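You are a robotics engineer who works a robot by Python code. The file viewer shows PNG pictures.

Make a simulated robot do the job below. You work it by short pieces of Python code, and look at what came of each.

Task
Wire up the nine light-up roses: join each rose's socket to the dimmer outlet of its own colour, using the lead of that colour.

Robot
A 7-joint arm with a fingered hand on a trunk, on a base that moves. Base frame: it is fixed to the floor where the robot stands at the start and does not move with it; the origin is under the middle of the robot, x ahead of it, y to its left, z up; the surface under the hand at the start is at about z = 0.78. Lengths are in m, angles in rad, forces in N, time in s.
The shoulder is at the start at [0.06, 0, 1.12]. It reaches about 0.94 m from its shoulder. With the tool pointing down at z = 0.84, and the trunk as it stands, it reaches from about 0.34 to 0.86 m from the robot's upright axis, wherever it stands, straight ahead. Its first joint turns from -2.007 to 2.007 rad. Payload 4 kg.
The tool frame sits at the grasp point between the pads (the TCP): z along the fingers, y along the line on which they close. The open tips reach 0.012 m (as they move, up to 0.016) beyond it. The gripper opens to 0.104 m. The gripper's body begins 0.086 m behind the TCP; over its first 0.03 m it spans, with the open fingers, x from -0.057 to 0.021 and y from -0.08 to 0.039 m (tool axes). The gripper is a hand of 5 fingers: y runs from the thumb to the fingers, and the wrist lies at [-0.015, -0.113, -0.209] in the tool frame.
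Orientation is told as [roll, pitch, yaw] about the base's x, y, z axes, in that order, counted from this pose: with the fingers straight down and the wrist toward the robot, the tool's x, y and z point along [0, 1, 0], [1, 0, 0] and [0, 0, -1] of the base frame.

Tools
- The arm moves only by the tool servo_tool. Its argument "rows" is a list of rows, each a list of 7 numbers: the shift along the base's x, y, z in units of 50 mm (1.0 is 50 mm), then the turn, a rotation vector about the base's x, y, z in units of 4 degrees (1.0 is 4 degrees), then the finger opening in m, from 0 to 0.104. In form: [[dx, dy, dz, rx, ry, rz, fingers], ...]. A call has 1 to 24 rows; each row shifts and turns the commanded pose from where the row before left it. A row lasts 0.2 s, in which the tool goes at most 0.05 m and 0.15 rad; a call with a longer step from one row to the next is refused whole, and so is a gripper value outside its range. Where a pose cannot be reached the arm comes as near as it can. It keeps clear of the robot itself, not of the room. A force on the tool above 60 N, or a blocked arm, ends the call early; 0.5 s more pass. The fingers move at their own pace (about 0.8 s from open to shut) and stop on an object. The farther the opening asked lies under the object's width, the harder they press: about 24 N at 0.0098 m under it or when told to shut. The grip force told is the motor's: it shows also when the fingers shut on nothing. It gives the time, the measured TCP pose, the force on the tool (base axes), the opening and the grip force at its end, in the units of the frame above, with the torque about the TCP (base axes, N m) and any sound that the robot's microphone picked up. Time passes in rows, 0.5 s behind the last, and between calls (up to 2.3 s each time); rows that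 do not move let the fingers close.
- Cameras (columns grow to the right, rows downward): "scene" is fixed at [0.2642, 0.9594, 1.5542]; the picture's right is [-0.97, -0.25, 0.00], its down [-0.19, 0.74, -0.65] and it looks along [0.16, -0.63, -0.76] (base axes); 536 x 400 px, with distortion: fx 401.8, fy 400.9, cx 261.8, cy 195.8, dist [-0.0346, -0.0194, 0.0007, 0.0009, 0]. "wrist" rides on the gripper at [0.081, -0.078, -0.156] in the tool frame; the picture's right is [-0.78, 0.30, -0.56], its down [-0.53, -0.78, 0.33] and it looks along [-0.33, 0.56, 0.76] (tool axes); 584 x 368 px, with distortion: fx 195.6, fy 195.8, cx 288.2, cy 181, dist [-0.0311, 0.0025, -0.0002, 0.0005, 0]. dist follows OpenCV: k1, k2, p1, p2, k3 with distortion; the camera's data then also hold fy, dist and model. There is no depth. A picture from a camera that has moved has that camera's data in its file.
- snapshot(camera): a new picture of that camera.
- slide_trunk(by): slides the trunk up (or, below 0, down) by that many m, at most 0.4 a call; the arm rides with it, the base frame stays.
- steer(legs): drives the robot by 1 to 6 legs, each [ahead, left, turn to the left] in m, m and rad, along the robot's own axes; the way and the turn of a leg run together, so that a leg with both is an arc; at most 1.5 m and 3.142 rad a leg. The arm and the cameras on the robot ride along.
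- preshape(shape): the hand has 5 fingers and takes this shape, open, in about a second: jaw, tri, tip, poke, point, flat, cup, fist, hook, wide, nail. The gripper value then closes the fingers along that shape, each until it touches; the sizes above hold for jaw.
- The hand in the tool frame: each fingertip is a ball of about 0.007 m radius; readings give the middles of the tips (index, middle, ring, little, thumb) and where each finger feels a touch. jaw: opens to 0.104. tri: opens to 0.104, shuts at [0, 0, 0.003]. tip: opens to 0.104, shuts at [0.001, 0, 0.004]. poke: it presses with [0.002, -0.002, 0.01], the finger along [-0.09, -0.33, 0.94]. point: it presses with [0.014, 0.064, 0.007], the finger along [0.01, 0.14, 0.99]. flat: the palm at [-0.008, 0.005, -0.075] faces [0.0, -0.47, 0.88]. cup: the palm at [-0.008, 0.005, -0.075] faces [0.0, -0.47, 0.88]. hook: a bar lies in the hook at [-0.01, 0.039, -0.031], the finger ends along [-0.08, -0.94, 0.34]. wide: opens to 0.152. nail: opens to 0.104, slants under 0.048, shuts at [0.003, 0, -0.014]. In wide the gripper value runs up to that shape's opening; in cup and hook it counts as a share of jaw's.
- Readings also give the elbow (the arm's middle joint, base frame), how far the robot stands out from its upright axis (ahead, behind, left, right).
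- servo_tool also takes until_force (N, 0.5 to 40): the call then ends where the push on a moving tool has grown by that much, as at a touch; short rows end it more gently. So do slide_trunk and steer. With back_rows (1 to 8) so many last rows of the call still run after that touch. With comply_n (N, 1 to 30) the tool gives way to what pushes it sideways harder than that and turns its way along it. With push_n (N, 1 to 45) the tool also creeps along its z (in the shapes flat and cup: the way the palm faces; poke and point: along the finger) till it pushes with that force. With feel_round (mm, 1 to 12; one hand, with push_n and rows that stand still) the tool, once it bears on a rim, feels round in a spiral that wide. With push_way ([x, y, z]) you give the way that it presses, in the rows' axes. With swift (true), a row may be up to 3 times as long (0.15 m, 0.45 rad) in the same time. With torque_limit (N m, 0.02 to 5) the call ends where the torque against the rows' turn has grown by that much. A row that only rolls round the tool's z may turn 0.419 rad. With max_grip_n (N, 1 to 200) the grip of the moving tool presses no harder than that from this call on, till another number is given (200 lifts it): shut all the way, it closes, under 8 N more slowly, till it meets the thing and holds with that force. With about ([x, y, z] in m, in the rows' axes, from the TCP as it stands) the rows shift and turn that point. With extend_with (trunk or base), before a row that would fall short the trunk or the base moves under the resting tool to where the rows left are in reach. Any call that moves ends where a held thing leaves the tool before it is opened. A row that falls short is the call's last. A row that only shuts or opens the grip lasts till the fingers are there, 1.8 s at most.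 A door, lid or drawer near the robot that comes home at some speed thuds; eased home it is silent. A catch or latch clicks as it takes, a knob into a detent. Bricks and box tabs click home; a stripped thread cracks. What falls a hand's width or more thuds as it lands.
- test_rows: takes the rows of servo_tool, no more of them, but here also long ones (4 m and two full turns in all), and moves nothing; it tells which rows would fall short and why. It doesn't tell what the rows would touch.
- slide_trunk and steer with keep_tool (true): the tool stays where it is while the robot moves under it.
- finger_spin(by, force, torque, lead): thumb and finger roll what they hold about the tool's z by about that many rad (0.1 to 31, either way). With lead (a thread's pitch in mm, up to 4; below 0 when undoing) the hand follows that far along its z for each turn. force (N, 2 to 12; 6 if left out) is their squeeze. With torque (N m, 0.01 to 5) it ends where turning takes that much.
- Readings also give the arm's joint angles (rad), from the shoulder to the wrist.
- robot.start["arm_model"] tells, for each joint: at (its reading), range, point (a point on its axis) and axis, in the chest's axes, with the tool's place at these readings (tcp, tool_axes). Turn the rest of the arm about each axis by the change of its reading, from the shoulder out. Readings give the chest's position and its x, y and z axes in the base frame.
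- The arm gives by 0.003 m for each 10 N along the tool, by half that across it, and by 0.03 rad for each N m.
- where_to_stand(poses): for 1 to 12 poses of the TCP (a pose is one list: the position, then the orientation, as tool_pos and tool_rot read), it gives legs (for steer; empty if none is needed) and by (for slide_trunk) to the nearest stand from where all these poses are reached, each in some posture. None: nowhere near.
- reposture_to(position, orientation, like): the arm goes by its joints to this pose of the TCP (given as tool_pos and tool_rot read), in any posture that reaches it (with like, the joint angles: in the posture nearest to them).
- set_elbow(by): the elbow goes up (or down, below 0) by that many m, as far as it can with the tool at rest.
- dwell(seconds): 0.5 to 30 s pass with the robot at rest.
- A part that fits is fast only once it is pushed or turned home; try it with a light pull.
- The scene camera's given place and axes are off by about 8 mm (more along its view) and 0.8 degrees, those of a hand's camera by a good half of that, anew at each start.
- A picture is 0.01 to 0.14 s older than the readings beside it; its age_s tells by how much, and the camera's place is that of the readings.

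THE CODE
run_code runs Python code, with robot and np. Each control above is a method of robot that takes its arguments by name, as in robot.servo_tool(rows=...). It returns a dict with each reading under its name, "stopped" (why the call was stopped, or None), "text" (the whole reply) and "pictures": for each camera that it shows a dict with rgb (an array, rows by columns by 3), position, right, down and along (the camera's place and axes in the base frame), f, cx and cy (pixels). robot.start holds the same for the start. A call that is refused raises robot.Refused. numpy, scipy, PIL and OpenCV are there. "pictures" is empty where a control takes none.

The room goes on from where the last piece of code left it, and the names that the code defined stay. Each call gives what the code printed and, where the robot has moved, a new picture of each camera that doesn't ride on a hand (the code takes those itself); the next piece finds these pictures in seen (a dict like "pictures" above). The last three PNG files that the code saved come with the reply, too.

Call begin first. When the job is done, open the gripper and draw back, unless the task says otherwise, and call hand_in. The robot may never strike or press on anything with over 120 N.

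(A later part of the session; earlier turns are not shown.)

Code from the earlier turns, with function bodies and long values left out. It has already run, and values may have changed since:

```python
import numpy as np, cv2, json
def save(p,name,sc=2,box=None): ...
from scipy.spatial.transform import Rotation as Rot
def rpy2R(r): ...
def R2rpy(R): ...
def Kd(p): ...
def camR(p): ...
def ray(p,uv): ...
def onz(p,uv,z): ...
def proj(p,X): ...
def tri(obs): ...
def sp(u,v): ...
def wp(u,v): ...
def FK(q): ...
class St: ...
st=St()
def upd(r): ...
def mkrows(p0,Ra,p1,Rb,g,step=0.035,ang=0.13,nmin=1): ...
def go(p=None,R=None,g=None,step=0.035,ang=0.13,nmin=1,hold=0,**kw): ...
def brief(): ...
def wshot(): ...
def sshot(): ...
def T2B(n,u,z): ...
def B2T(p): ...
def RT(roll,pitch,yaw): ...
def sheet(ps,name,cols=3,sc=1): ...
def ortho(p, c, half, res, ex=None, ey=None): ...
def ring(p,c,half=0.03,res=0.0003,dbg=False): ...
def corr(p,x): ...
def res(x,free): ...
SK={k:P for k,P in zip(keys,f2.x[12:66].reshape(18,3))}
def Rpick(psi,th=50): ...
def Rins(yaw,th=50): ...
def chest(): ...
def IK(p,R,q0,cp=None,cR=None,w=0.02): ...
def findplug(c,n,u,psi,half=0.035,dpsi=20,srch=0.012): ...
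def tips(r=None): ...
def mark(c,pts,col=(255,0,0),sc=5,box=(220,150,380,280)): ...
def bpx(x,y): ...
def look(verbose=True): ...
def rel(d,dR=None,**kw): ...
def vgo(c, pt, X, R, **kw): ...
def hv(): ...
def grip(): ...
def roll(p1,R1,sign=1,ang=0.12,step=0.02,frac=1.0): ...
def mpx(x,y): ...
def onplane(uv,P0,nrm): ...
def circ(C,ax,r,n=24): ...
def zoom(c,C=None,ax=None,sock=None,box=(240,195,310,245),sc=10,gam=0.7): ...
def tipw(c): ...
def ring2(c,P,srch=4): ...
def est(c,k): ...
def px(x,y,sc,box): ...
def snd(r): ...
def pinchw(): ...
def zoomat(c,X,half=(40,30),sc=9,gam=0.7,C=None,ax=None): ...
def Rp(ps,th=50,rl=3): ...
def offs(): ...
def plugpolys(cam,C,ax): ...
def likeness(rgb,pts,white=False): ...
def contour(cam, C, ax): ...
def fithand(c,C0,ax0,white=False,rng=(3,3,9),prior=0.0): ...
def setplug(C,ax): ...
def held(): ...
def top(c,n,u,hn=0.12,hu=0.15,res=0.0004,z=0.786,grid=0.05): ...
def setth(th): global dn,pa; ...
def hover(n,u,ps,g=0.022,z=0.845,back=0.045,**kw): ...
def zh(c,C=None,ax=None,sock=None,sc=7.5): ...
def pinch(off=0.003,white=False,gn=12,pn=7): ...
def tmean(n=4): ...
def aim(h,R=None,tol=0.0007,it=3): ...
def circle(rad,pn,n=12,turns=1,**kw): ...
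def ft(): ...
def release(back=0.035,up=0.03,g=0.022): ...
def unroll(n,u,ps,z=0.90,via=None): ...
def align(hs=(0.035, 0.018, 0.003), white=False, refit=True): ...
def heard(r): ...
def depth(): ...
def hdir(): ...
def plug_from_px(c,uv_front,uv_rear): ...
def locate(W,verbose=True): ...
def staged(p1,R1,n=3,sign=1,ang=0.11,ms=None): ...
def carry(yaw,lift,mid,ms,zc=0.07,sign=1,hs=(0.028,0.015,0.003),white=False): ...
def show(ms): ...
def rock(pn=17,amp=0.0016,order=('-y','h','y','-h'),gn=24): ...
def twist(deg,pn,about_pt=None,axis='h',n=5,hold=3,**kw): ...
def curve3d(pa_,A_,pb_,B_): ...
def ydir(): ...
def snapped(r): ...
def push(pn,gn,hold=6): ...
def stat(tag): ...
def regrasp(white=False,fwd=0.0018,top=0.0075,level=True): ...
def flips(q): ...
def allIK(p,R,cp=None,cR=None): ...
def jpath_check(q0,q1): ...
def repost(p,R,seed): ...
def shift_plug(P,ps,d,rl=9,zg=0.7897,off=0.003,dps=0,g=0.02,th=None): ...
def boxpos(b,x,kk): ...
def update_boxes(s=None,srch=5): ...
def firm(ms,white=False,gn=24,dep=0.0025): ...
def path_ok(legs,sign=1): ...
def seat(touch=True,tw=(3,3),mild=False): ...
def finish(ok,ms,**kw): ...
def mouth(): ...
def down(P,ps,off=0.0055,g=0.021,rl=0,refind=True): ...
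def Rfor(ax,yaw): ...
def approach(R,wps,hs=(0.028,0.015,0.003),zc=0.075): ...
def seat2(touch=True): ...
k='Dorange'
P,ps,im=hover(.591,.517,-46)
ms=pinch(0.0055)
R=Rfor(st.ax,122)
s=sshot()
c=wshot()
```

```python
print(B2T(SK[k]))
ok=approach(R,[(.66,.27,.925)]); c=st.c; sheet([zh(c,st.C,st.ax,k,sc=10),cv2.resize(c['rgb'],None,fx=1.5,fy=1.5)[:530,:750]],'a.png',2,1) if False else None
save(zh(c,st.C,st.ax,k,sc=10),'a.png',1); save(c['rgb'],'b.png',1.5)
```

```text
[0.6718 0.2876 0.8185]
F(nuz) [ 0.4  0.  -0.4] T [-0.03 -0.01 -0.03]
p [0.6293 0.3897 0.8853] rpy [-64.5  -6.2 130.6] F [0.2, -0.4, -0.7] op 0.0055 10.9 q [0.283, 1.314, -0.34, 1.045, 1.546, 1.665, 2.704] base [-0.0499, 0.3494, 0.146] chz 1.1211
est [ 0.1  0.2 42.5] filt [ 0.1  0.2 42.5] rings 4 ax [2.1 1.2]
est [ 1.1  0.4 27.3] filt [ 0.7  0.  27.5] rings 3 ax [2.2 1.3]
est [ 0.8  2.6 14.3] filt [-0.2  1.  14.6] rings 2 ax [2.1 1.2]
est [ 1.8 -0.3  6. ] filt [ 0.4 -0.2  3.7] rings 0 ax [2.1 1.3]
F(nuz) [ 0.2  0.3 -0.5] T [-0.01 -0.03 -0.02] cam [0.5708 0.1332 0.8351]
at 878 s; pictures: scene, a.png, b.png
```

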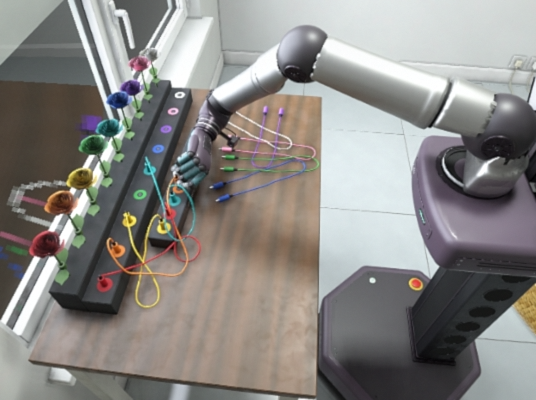

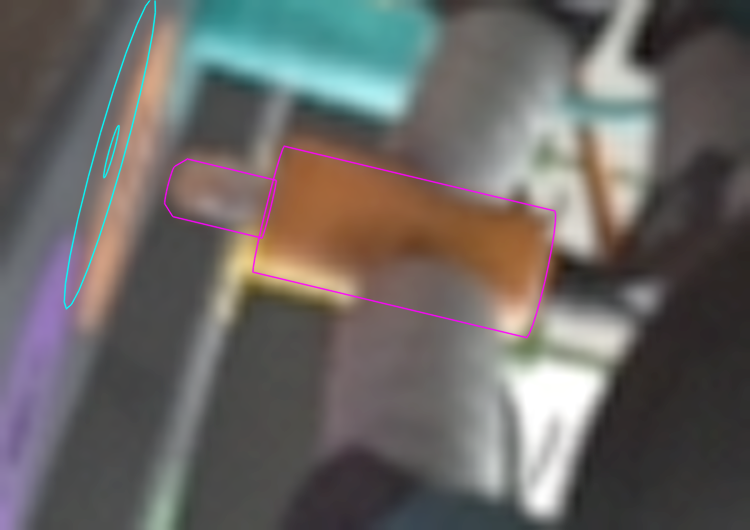

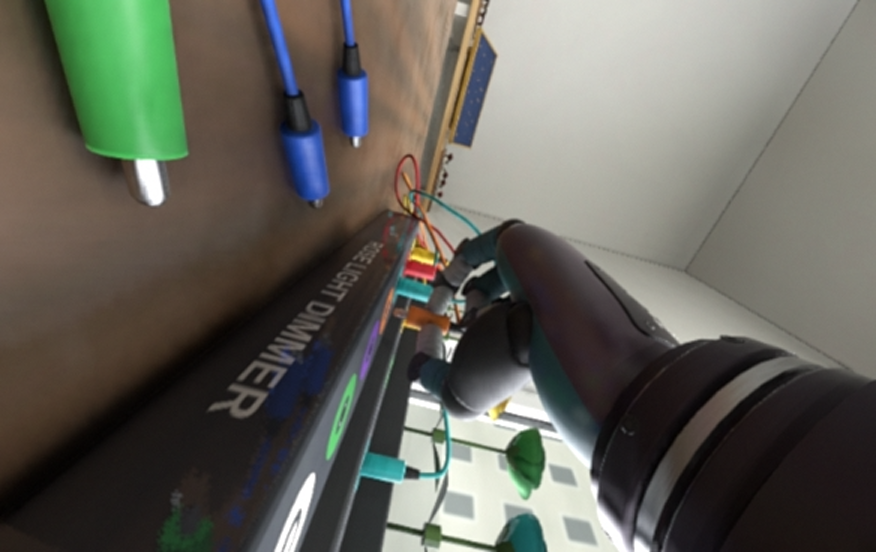

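```python
def seat2(touch=True,tw=3):
    ms=[]
    if touch:
        r=rel([0,0,-0.010],step=0.001,until_force=2.5); go(nmin=4); stat('touch'); ms.append(zh(wshot()))
    ok=False
    seq=[lambda:push(4,22,5),lambda:push(8,22),lambda:push(13,22),lambda:push(17,24,4),lambda:twist(tw,18,mouth(),axis='y',n=8)]
    for i,f in enumerate(seq):
        if not held(): print('LOST'); break
        if f(): ok=True; break
        if i==1:
            ms.append(zh(wshot()))
            if depth()>-1.5: print('not entering'); break
    if ok: push(16,24)
    stat('end'); ms.append(zh(wshot())); return ok,ms
ok,ms=seat2(); finish(ok,ms,up=0.04)
```

```text
STOPPED: stopped in row 8: the force on the tool changed by as much as was asked; the commanded pose now lies on the row's line, as far along as the tool got
touch d -2.8 Fh -0.2 Fy -0.6 Fz 0.5 [1.4 2. ] eh 1.0 0.0049 10.9 []
4 -4.7 F(nuz) [ 0.8 -1.3  2.2] T [-0.03  0.03  0.03] 0.0047 22.2 []
8 -6.7 F(nuz) [ 0.5 -0.7  7.2] T [-0.06  0.06  0.05] 0.0047 22.1 []
13 -13.0 F(nuz) [ 0.4 -1.   9. ] T [-0.08  0.08  0.02] 0.0047 22.0 ['heard: snap']
16 -12.3 F(nuz) [-1.3 -0.5 15.6] T [-0.13  0.1  -0.03] 0.0054 24.6 []
end d -12.3 Fh 1.3 Fy 0.3 Fz 15.6 [2.4 2.3] eh -0.8 0.0054 24.6 []
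SNAP
rel F(nuz) [-0.2  0.1  1. ] T [0.02 0.03 0.01] None
F(nuz) [-0.5  0.3 -0.8] T [0.03 0.03 0.02]
at 895 s; pictures: scene, a.png
```

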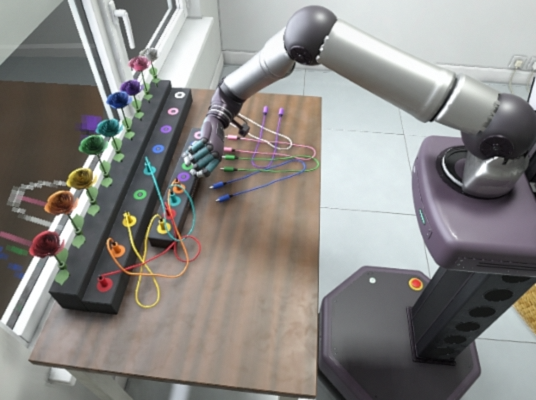

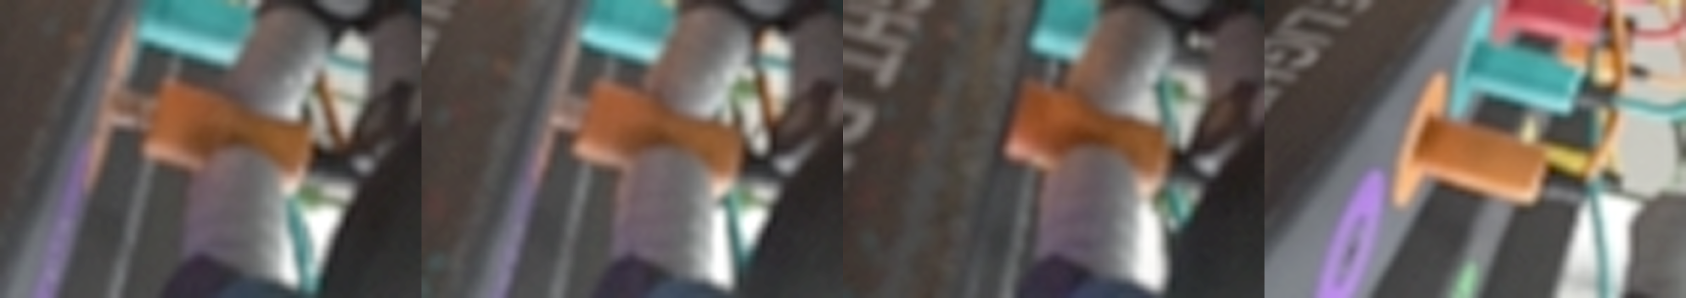

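```python
unroll(.50,.28,0,z=0.98,via=(.58,.24,.96)); brief()
r=upd(robot.steer(legs=[[0,-0.27,0]])); brief(); print(r.get('stopped'))
R=Rp(0,st.th,0)[0]; go(T2B(.38,.03,.97)-R@st.G,R,hold=1); c=look(False); print(B2T(c['position']))
save(top(c,.48,.08,.19,.26,0.0004),'a.png',1); s=sshot(); save(s['rgb'],'b.png',5,(190,90,340,220))
```

```text
p [0.4583 0.3498 0.9626] rpy [ 28.   -0.1 -81.5] F [0.1, -0.5, 0.4] op 0.0227 0.1 q [-1.044, 0.81, -1.127, 2.15, -0.063, 0.232, 1.997] base [-0.0499, 0.3494, 0.146] chz 1.1229
p [0.4955 0.0849 0.9635] rpy [ 28.   -0.1 -81.5] F [0.7, -0.5, 0.0] op 0.0227 0.1 q [-1.047, 0.808, -1.131, 2.152, -0.063, 0.234, 1.997] base [-0.0146, 0.0851, 0.146] chz 1.1234
None
[0.3809 0.1104 1.1389]
at 906 s; pictures: scene, a.png, b.png
```

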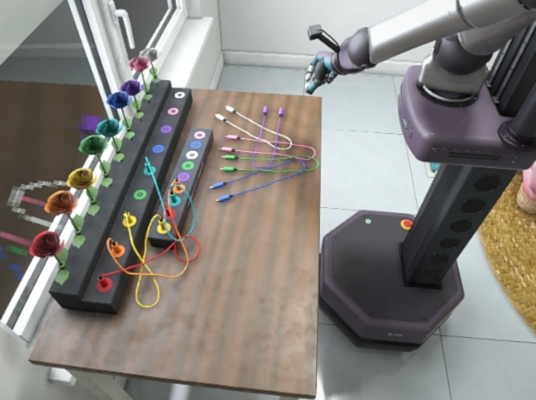

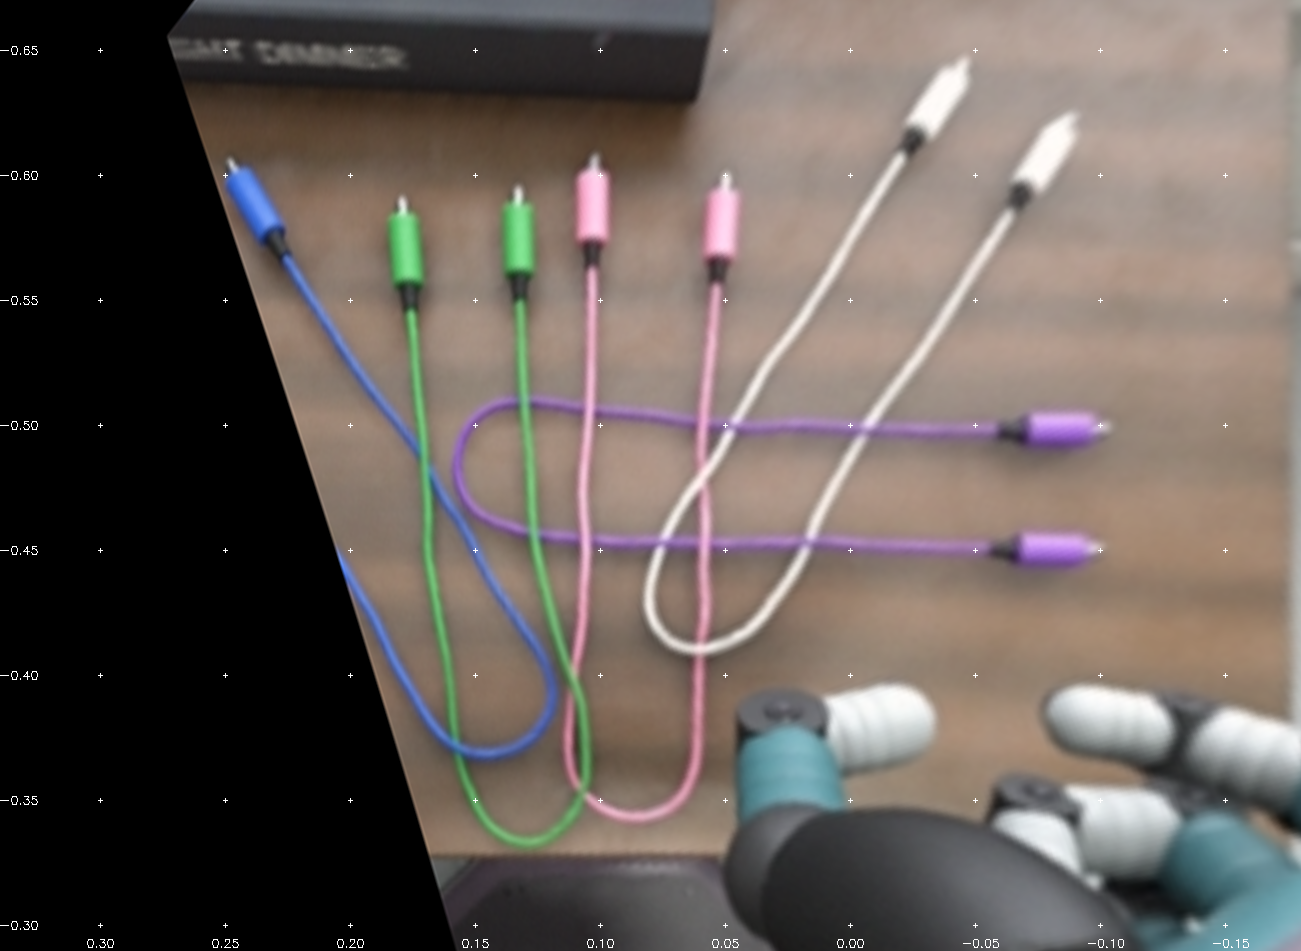

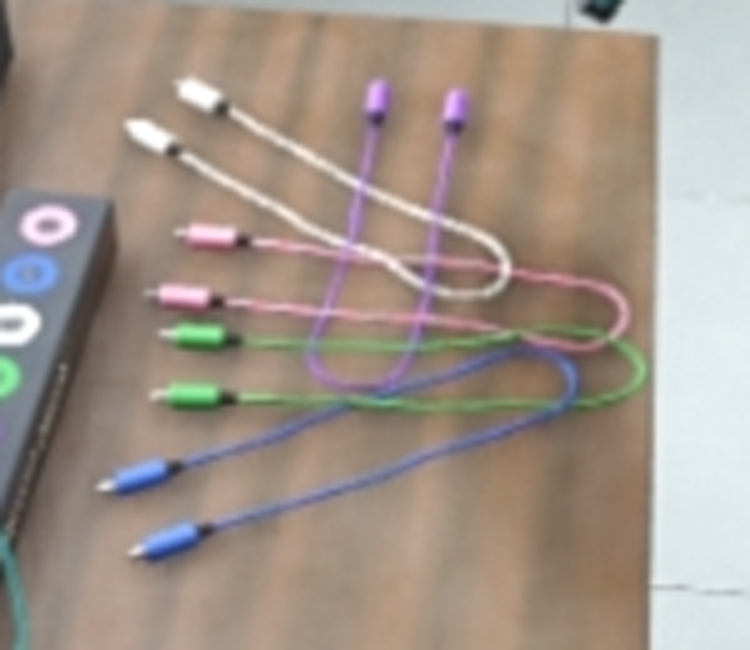

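```python
def carry(wps,g=0.021,up=0.04,step=0.012):
    # wps: (n,u,z,psi) of the grip point; sets the plug down at the last one
    for n,u,z,ps in wps:
        R=Rp(ps,st.th,0)[0]; go(T2B(n,u,z)-R@st.G,R,step=step,ang=0.09)
        if not held(): print('LOST'); return False
    go(T2B(n,u,0.800)-R@st.G,R,step=0.008,hold=1)
    rel([0,0,-0.018],step=0.002,until_force=1.5); print('set z',round((st.p+st.R@st.G)[2],4)); go(g=g,nmin=2,hold=1); rel([0,0,up],step=0.012); return True
brief()
R=Rp(33,st.th,0)[0]; go(T2B(.50,.24,.93)-R@st.G,R)
P,ps,im=hover(.564,.278,33); down(P,ps); ms=pinch(0.0055); sheet(ms,'a.png',4,0.75)
if held(): print(carry([(.53,.32,.815,48),(.475,.37,.815,63),(.42,.395,.812,78)]))
brief()
```

```text
p [0.3752 0.0857 0.9588] rpy [ 28.   -0.1 -81.5] F [-0.3, -0.8, -0.3] op 0.0227 0.0 q [-1.449, 0.784, -1.332, 2.503, -0.009, 0.161, 2.053] base [-0.0146, 0.0848, 0.146] chz 1.1242
plug [0.564  0.2792 0.786 ] 32.0 3034
refind [ 0.5 -0.8  0. ] 2.0 3109
STOPPED: stopped in row 8: the force on the tool changed by as much as was asked; the commanded pose now lies on the row's line, as far along as the tool got
down [-4.6 -3.4  2.1] [None, None, None, None, [-0.0023, -0.0208, -0.0072]]
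op 0.0069 ff 12.3 tips [0.005, 0.0094, -0.015] [0.0032, -0.0134, -0.016] touch [[0.0016, 0.0062, -0.012], None, None, None, [0.0026, -0.0072, -0.0133]] F [0.62, -0.5, 5.87] t 919.5
z 0.7873
fit [ 0.1  -0.69 -1.96] 0.59 C [  7.3  -1.7 -10.7] ax [ 0.882 -0.034  0.469]
op 0.006 ff 5.0 tips [0.0033, 0.0092, -0.0133] [0.0035, -0.013, -0.015] touch [[0.0034, 0.0049, -0.013], None, None, None, [0.0018, -0.0072, -0.0143]] F [0.2, -0.1, 1.2] t 921.7
[0.2 1.4]
fit [ 0.11 -0.72 -2.86] 0.57 C [  7.4  -2.4 -10.7] ax [ 0.88  -0.084  0.468]
STOPPED: stopped in row 10: the force on the tool changed by as much as was asked; the commanded pose now lies on the row's line, as far along as the tool got
set z 0.7883
True
p [0.3596 0.4542 0.8142] rpy [27.9 -0.1 -3.8] F [0.4, 0.9, -0.2] op 0.0215 0.0 q [-1.473, 1.14, -0.744, 2.107, -0.093, -0.518, 1.768] base [-0.0146, 0.0848, 0.146] chz 1.1225
at 933 s; pictures: scene, a.png
```

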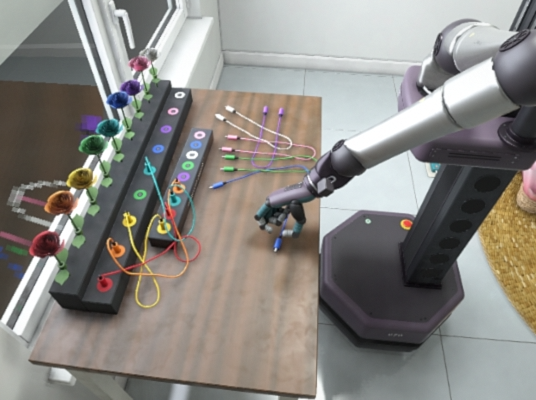

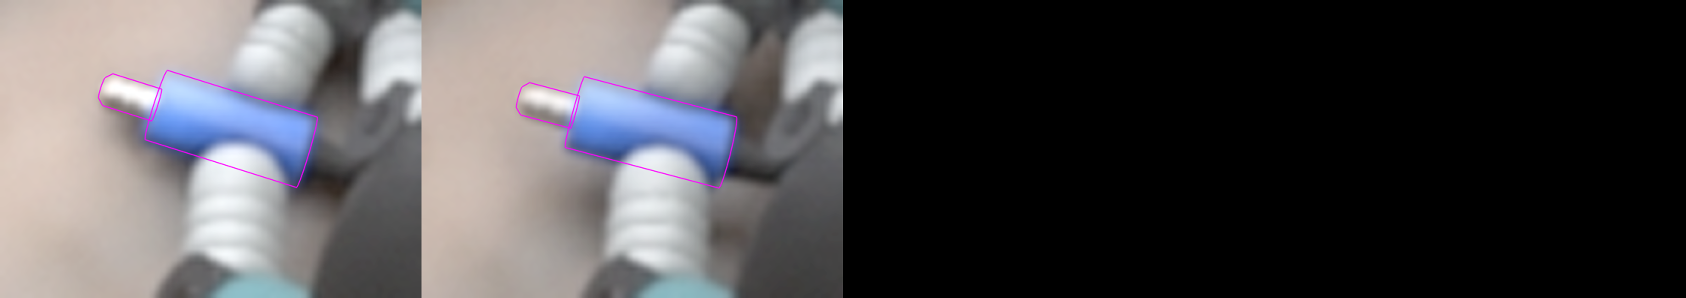

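```python
R=Rp(20,st.th,0)[0]; go(T2B(.49,.22,.88)-R@st.G,R)
P,ps,im=hover(.569,.1775,5); t0=top(st.c,.54,.18,.08,.12,0.0004); down(P,ps); ms=pinch(0.0055); sheet(ms,'a.png',4,0.75)
if held(): print(carry([(.56,.18,.825,6),(.55,.24,.825,25),(.525,.295,.815,41)]))
R=Rp(31,st.th,0)[0]; go(T2B(.47,.22,.92)-R@st.G,R,hold=1); c=look(False); save(top(c,.48,.24,.17,.24,0.0005),'b.png',1)
```

```text
plug [0.5695 0.1778 0.786 ] 4.0 3101
refind [-0.5 -0.5  0. ] 1.0 3082
STOPPED: stopped in row 7: the force on the tool changed by as much as was asked; the commanded pose now lies on the row's line, as far along as the tool got
down [-6.6  0.5  2.7] None
op 0.0066 ff 12.3 tips [0.005, 0.0089, -0.0141] [0.0036, -0.0131, -0.0166] touch [[0.0054, 0.0047, -0.0112], None, None, None, [0.0045, -0.0082, -0.0121]] F [-1.08, 0.37, 5.85] t 947.5
z 0.7872
fit [ 0.91 -1.07 -2.39] 0.68 C [  8.1  -2.1 -10.4] ax [ 0.882 -0.042  0.469]
op 0.0051 ff 5.6 tips [0.004, 0.0089, -0.0126] [0.0027, -0.0123, -0.0149] touch [[0.0035, 0.0037, -0.0122], None, None, None, [0.0024, -0.0076, -0.0128]] F [0.4, -0.3, 0.6] t 948.9
[0.6 2. ]
fit [-0.65 -1.21 -1.87] 0.69 C [  7.5  -3.3 -10.7] ax [ 0.881 -0.074  0.468]
STOPPED: stopped in row 8: the force on the tool changed by as much as was asked; the commanded pose now lies on the row's line, as far along as the tool got
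set z 0.7891
True
at 962 s; pictures: scene, a.png, b.png
```

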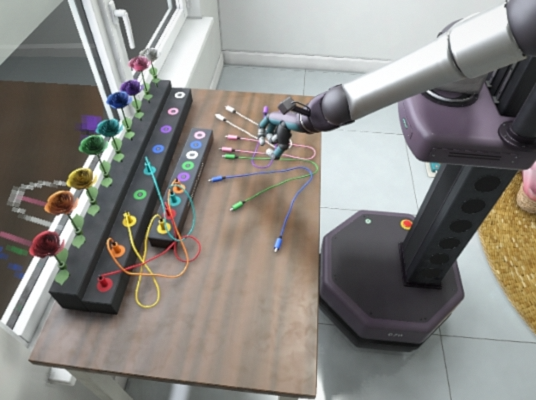

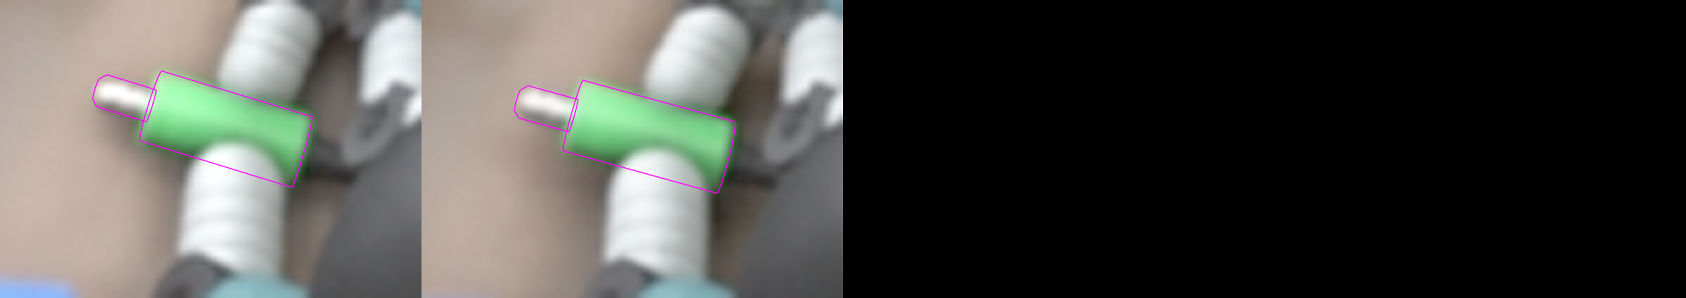

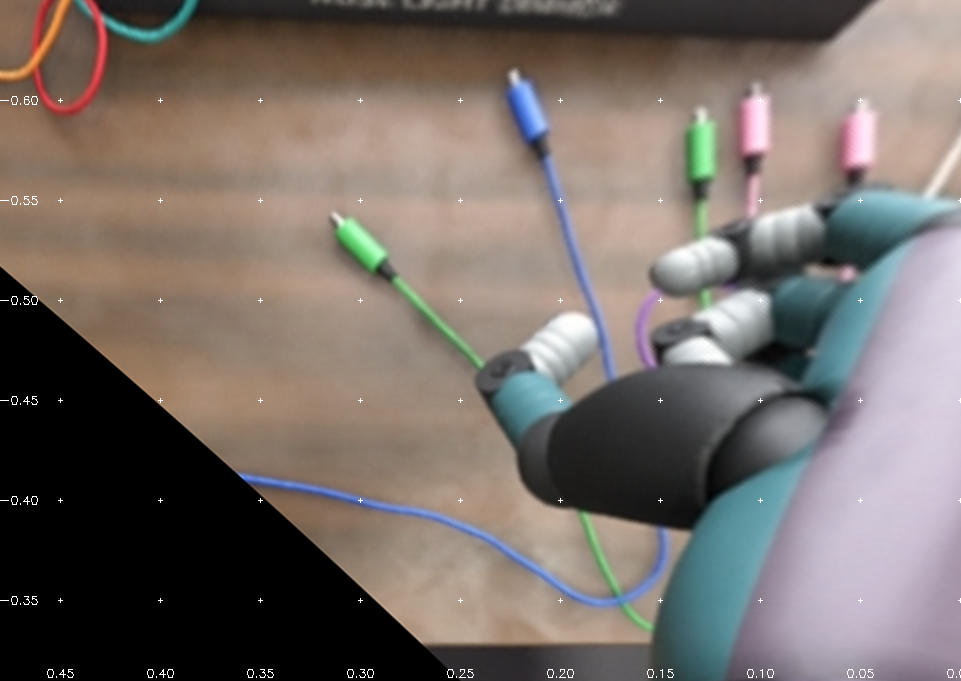

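```python
P,ps,im=hover(.594,.217,20); down(P,ps); ms=pinch(0.0055); sheet(ms,'a.png',4,0.75)
if held(): print(carry([(.575,.22,.84,20),(.555,.30,.84,38),(.52,.39,.83,58),(.495,.44,.815,66)]))
R=Rp(20,st.th,0)[0]; go(T2B(.40,.25,.96)-R@st.G,R,hold=1); c=look(False); save(top(c,.48,.24,.17,.26,0.0005),'b.png',1)
```

```text
plug [0.594  0.2162 0.786 ] 23.0 2855
refind [ 0.  -0.8  0. ] 2.0 2972
STOPPED: stopped in row 7: the force on the tool changed by as much as was asked; the commanded pose now lies on the row's line, as far along as the tool got
down [-4.7 -3.1  2.5] [None, None, None, None, [-0.0022, -0.0212, -0.0066]]
op 0.0071 ff 12.4 tips [0.0042, 0.0091, -0.0132] [0.0027, -0.0123, -0.0161] touch [[0.0025, 0.0065, -0.0123], None, None, None, [0.0028, -0.0081, -0.0143]] F [0.12, -0.56, 5.7] t 973.1
z 0.7877
fit [-0.24 -0.6  -1.27] 0.61 C [  6.8  -1.6 -10.5] ax [ 0.883 -0.022  0.469]
op 0.0062 ff 5.6 tips [0.0038, 0.0089, -0.0128] [0.0039, -0.0133, -0.015] touch [[0.0035, 0.0047, -0.013], None, None, None, [0.0014, -0.0067, -0.0142]] F [0.6, 0.3, 0.2] t 974.5
[-0.   1.9]
fit [ 0.42 -0.21 -0.93] 0.61 C [  7.2  -1.8 -10.3] ax [ 0.882 -0.038  0.469]
STOPPED: stopped in row 10: the force on the tool changed by as much as was asked; the commanded pose now lies on the row's line, as far along as the tool got
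set z 0.7877
True
at 992 s; pictures: scene, a.png, b.png
```

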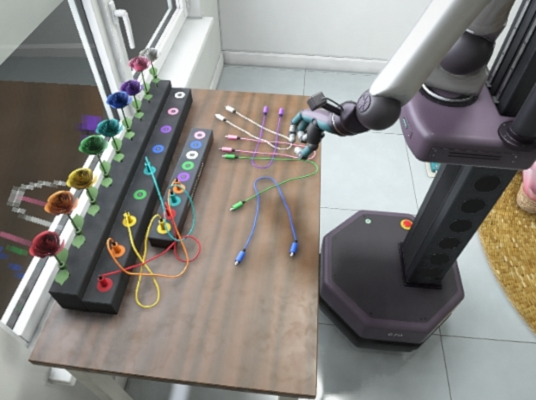

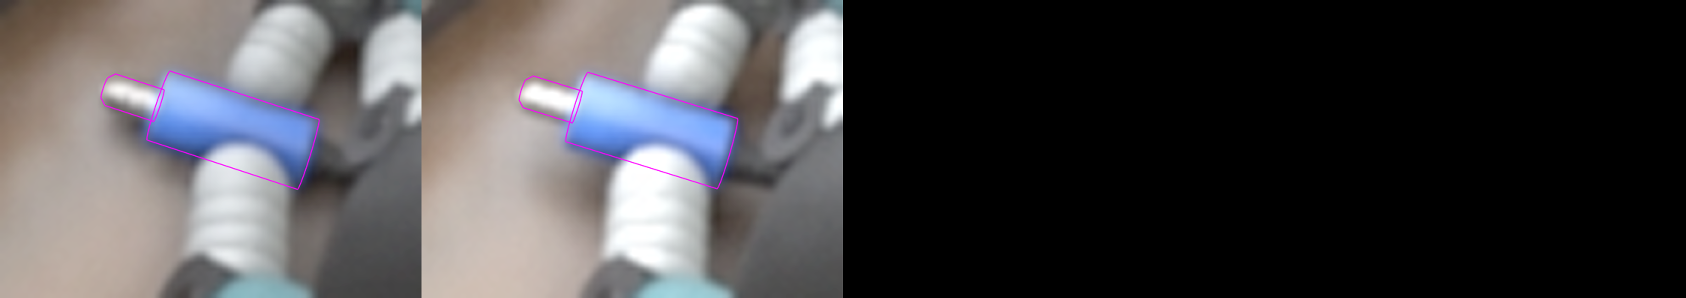

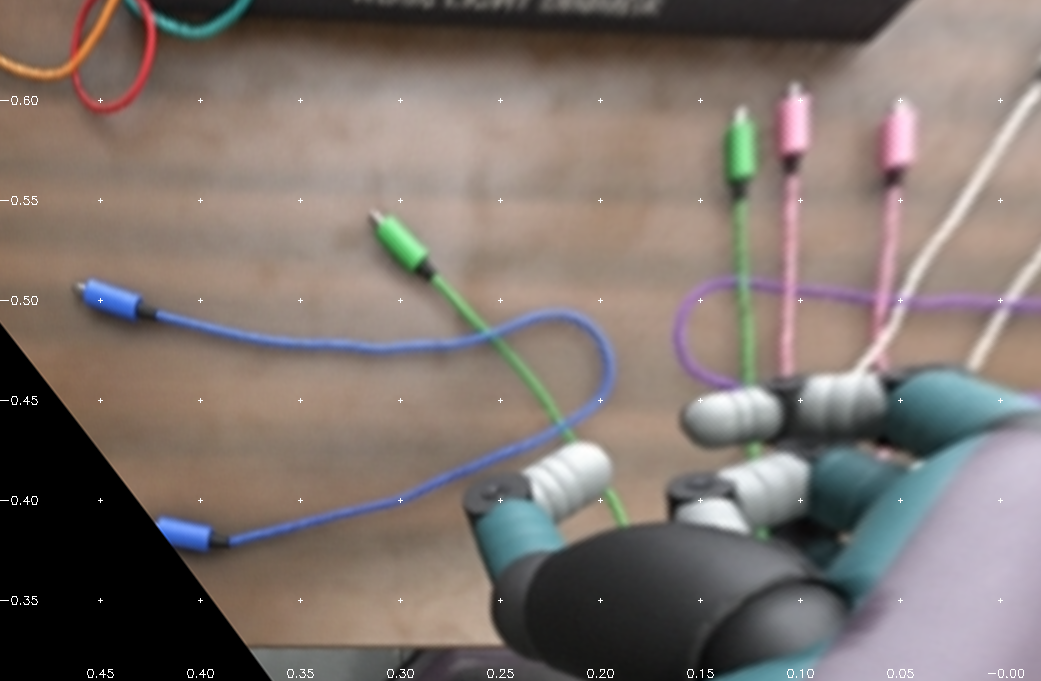

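```python
k='Dpurple'
Rk=Rp(-90,st.th,0)[0]; Rm=Rp(-35,st.th,0)[0]; Ri=Rfor(np.array([0.88,-0.08,0.468]),122)
print(np.round(st.r['joint angles'],2))
path_ok([(T2B(.47,.05,.93),Rm),(T2B(.499,-.04,.86),Rk),(T2B(.499,-.08,.78),Rk),(T2B(.49,-.14,.98),Rk),(T2B(.47,-.10,1.10),Ri)],1)
for q in allIK(T2B(.499,-.08,.78),Rk): print(q.round(2))
for q in allIK(T2B(.47,-.08,1.32),Ri): print('hi',q.round(2))
for q in allIK(T2B(.56,.56,1.32),Ri): print('hi2',q.round(2))
print([j['range'] for j in robot.start['arm_model']['joints']] if 'joints' in robot.start['arm_model'] else robot.start['arm_model'].keys())
```

```text
[-1.28  0.5  -0.46  2.23  2.14 -0.69 -0.  ]
21 every row is in reach
[ 0.31  1.3   0.37  1.2  -0.79  1.5  -2.65]
[-0.49  1.7  -1.25  1.2   0.83  1.52  2.74]
[ 0.38  1.33  0.5   1.2   2.25 -1.55  0.54]
[-0.5   1.72 -1.27  1.2  -2.29 -1.53 -0.41]
hi [ 1.53  1.21  2.    1.26 -0.09  1.57 -2.27]
hi [ 1.13  0.42  0.4   1.26 -2.09 -1.97  0.12]
hi2 [ 0.13  0.8   1.42  1.22 -0.38  0.47 -1.65]
hi2 [-0.67  0.43 -0.11  1.22 -1.89 -0.74  0.57]
dict_keys(['at', 'range', 'point', 'axis', 'slides', 'tcp', 'tool_axes'])
at 994 s; pictures: scene
```

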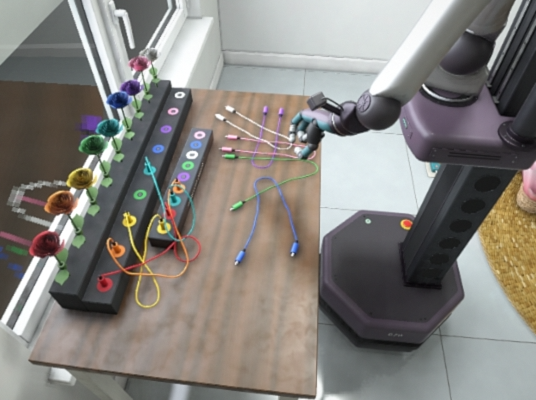

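```python
def path_ok(legs,sign=1,dl=0.08,da=0.25):
    for f in (1,1.5,2,3):
        rows=[]; p,R=st.p,st.R; idx=[]
        for p1,R1 in legs:
            rv=Rot.from_matrix(R1@R.T).as_rotvec(); an=np.linalg.norm(rv)
            if an>2.2 and sign*(rv@R[:,2])<0: rv=rv/an*(an-2*np.pi)
            n=int(max(1,np.ceil(np.linalg.norm(rv)/da/f),np.ceil(np.linalg.norm(p1-p)/dl/f))); rows+=[list(map(float,np.r_[(p1-p)/n/0.05,rv/n/np.radians(4),st.g]))]*n; p,R=p1,R1; idx.append(len(rows))
        if len(rows)<=24: break
    t=robot.test_rows(rows=rows[:24])['text'].split('\n')[0]; print(idx,t[:300]); return t.startswith('every')
tipn=np.array([0.027,-0.004,0.0])
path_ok([(T2B(.47,.05,.93),Rm),(T2B(.499,-.04,.86),Rk),(T2B(.499,-.08,.78),Rk),(T2B(.49,-.14,.98),Rk),(T2B(.47,-.10,1.10),Ri),(T2B(.47,-.06,1.33),Ri),(T2B(.56,.56,1.33),Ri),(T2B(.58,.40,1.1),Ri),(T2B(.65,.24,.92),Ri),(SK[k]-Ri@tipn,Ri)],1)
go(T2B(.47,.05,.93),Rm); go(T2B(.499,-.04,.87),Rk); brief()
P,ps,im=hover(.499,-.084,-90); save(im,'a.png',1.5); save(top(st.c,.50,-.05,.09,.12,0.0004),'b.png',1)
```

```text
[2, 4, 5, 7, 11, 13, 17, 19, 21, 22] every row is in reach
p [0.5015 0.0297 0.8669] rpy [  28.1   -0.1 -172.2] F [-0.2, 0.9, 0.4] op 0.022 0.0 q [0.04, 1.061, 0.017, 1.299, 2.731, -1.492, 0.335] base [-0.0146, 0.0848, 0.146] chz 1.1246
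plug [ 0.499  -0.0845  0.786 ] -92.0 2510
at 1000 s; pictures: scene, a.png, b.png
```

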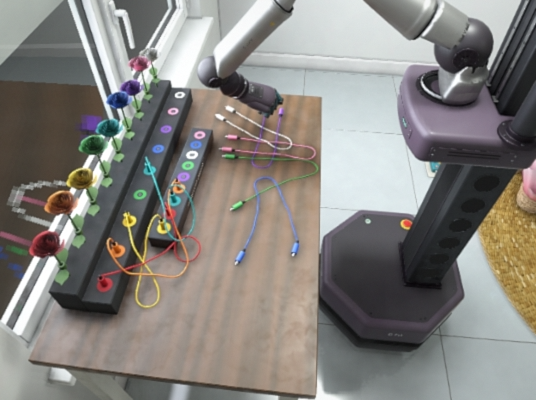

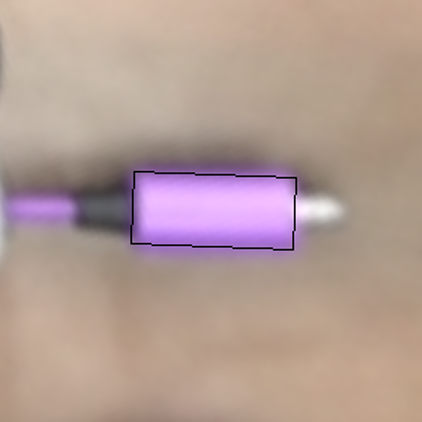

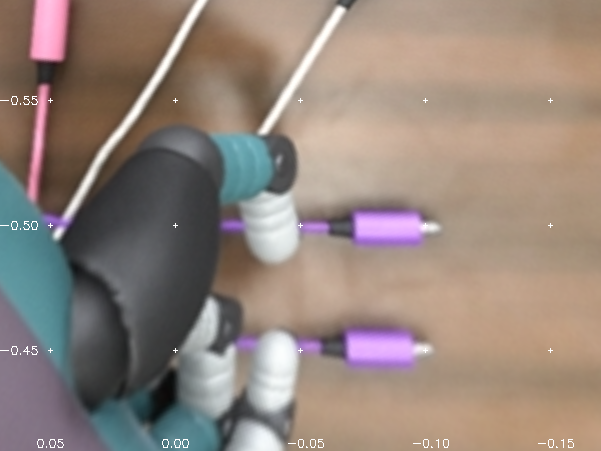

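```python
down(P,-90.); ms=pinch(0.0055); firm(ms); sheet(ms,'a.png',4,0.75)
if held():
    go(T2B(.499,-.15,.86),step=0.012); go(T2B(.49,-.16,.98),step=0.015,hold=1); print(held(),offs(),ft())
s=sshot(); save(s['rgb'],'b.png',5,(190,60,340,220))
```

```text
refind [0.5 0.7 0. ] 1.0 2847
STOPPED: stopped in row 6: the force on the tool changed by as much as was asked; the commanded pose now lies on the row's line, as far along as the tool got
down [-2.   6.2  3.1] [[-0.0033, 0.0199, -0.0081], None, None, None, None]
op 0.008 ff 12.0 tips [0.0052, 0.0091, -0.0139] [0.0033, -0.0121, -0.0156] touch [[0.0054, 0.0059, -0.0115], None, None, None, [0.0041, -0.0089, -0.0118]] F [-0.82, 0.47, 5.4] t 1009.9
z 0.7874
fit [ 0.71 -0.32 -3.  ] 0.75 C [  7.8  -1.3 -10.4] ax [ 0.882 -0.052  0.469]
op 0.0062 ff 5.7 tips [0.0033, 0.0101, -0.0131] [0.003, -0.0137, -0.015] touch [[0.0031, 0.0049, -0.0122], None, None, None, [0.0018, -0.0069, -0.0145]] F [-0.8, 0.4, -0.2] t 1011.5
[0.9 1. ]
fit [-0.14 -1.29  0.75] 0.75 C [  7.7  -2.6 -10.5] ax [ 0.882 -0.039  0.469]
op 0.0066 ff 11.2 tips [0.0037, 0.0089, -0.0142] [0.0024, -0.0123, -0.0146] touch [[0.003, 0.0053, -0.0119], None, None, None, [0.0028, -0.0072, -0.0128]] F [-0.04, -0.27, -0.01] t 1012.8
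fit [-0.27  0.89  1.32] 0.75 C [ 6.9 -1.7 -9.6] ax [ 0.883 -0.016  0.469]
[2.4 1.4]
True [2.3 1. ] F(nuz) [-0.2  0.3 -0.8] T [-0.04  0.01  0.03]
at 1017 s; pictures: scene, a.png, b.png
```

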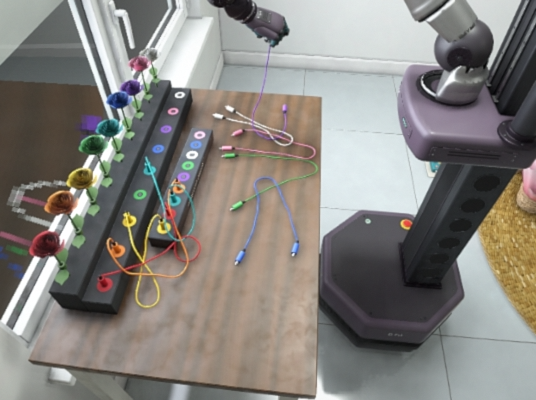

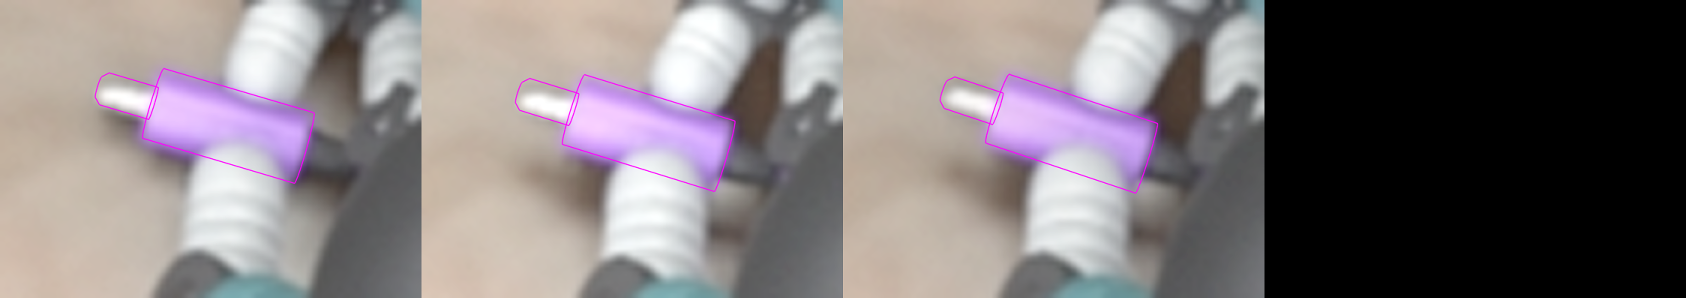

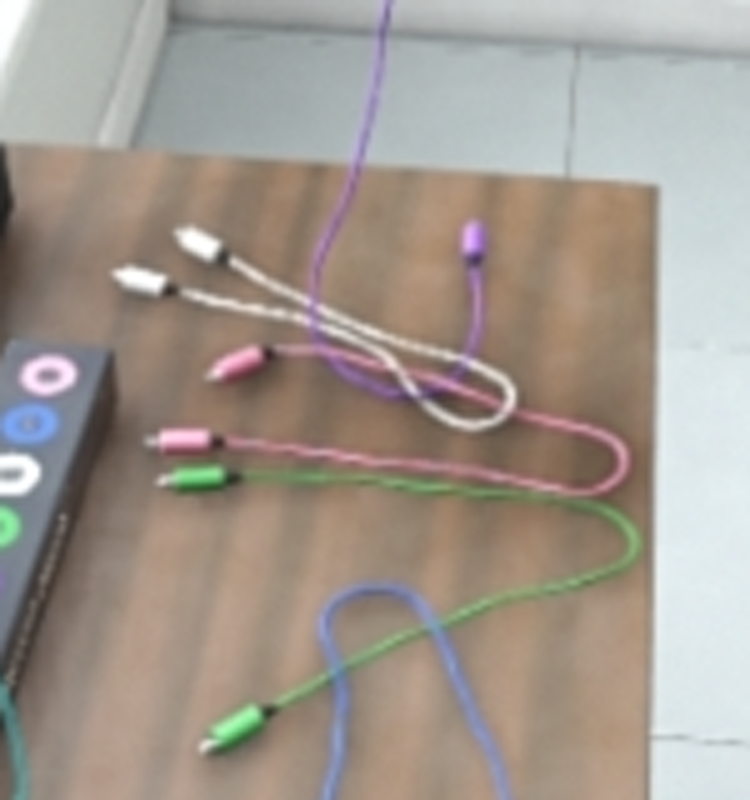

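```python
c=look(False); print(B2T(c['position'])); save(c['rgb'],'a.png',2); save(top(c,.50,0.0,.15,.15,0.0003),'b.png',1); s=sshot(); save(s['rgb'],'c.png',9,(215,95,315,165))
```

```text
[ 0.5702 -0.1558  1.1598]
at 1022 s; pictures: a.png, b.png, c.png
```

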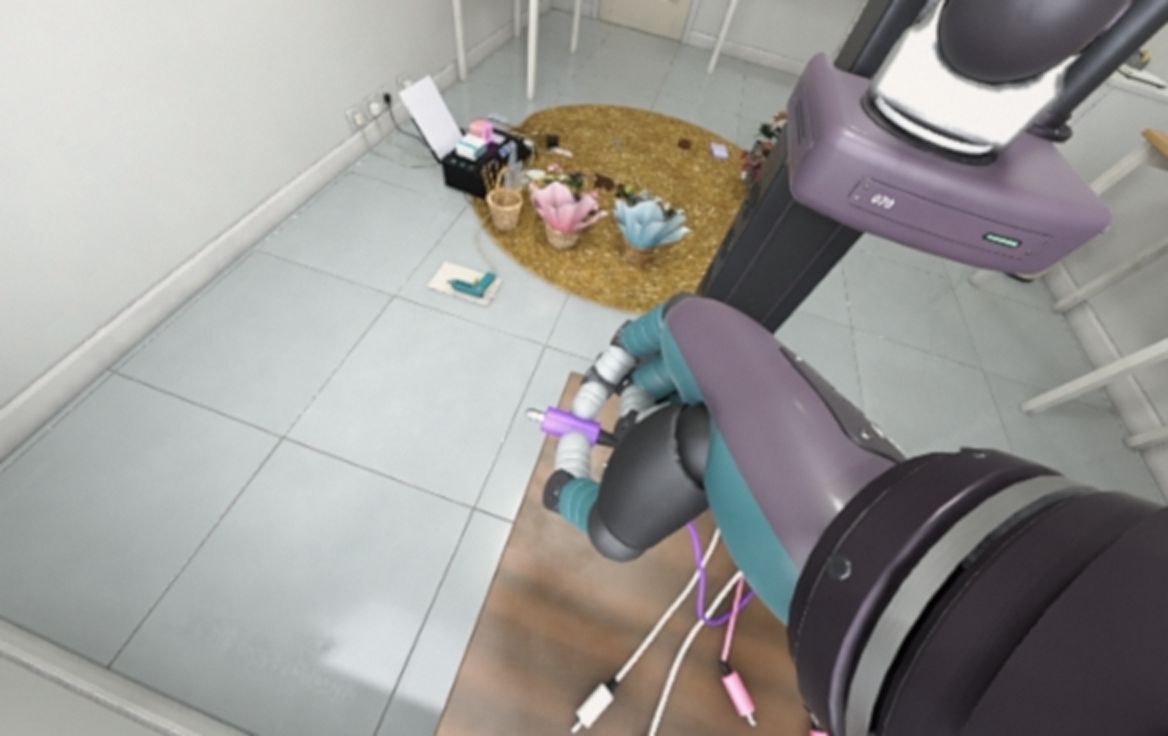

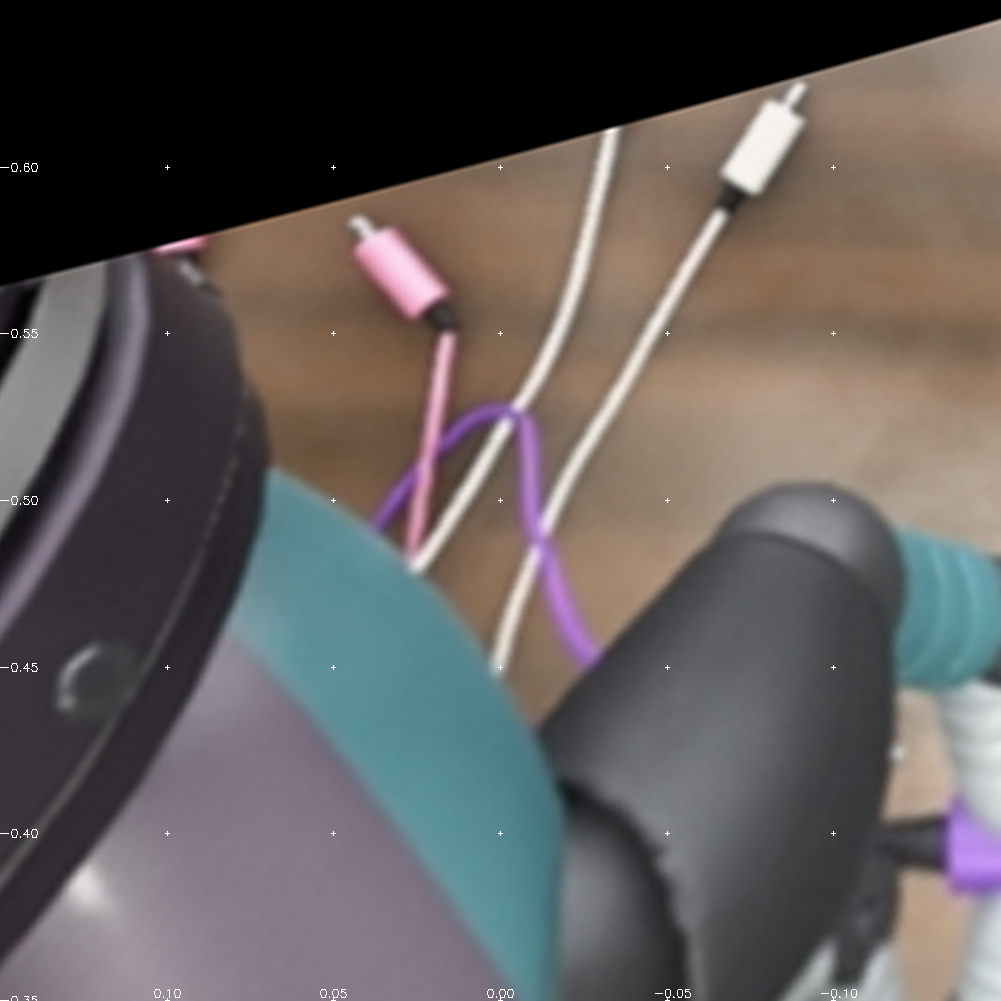

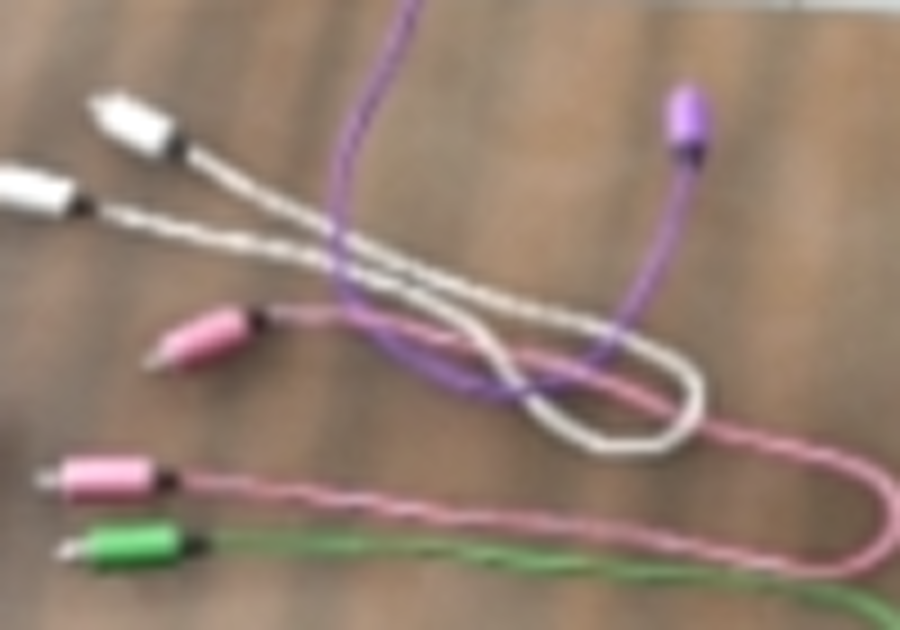

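```python
R=Rfor(st.ax,122); print(staged(T2B(.48,-.08,1.05),R,sign=1)); brief()
c=look(False); print(B2T(c['position'])); save(c['rgb'],'a.png',2); s=sshot(); save(s['rgb'],'c.png',8,(205,75,325,175))
```

```text
0.0066 11.1 [1.5 1.1] | 0.0062 10.7 [2.6 2.3] | 0.0062 10.3 [2.4 2.5] | 
True
p [ 0.4867 -0.009   1.0488] rpy [-64.6  -1.  130.3] F [-0.4, -0.4, 0.1] op 0.0062 10.3 q [1.642, 1.48, 1.573, 1.616, 2.88, -1.3, 0.389] base [-0.0146, 0.0848, 0.146] chz 1.1202
[ 0.3699 -0.2404  1.0424]
at 1029 s; pictures: scene, a.png, c.png
```

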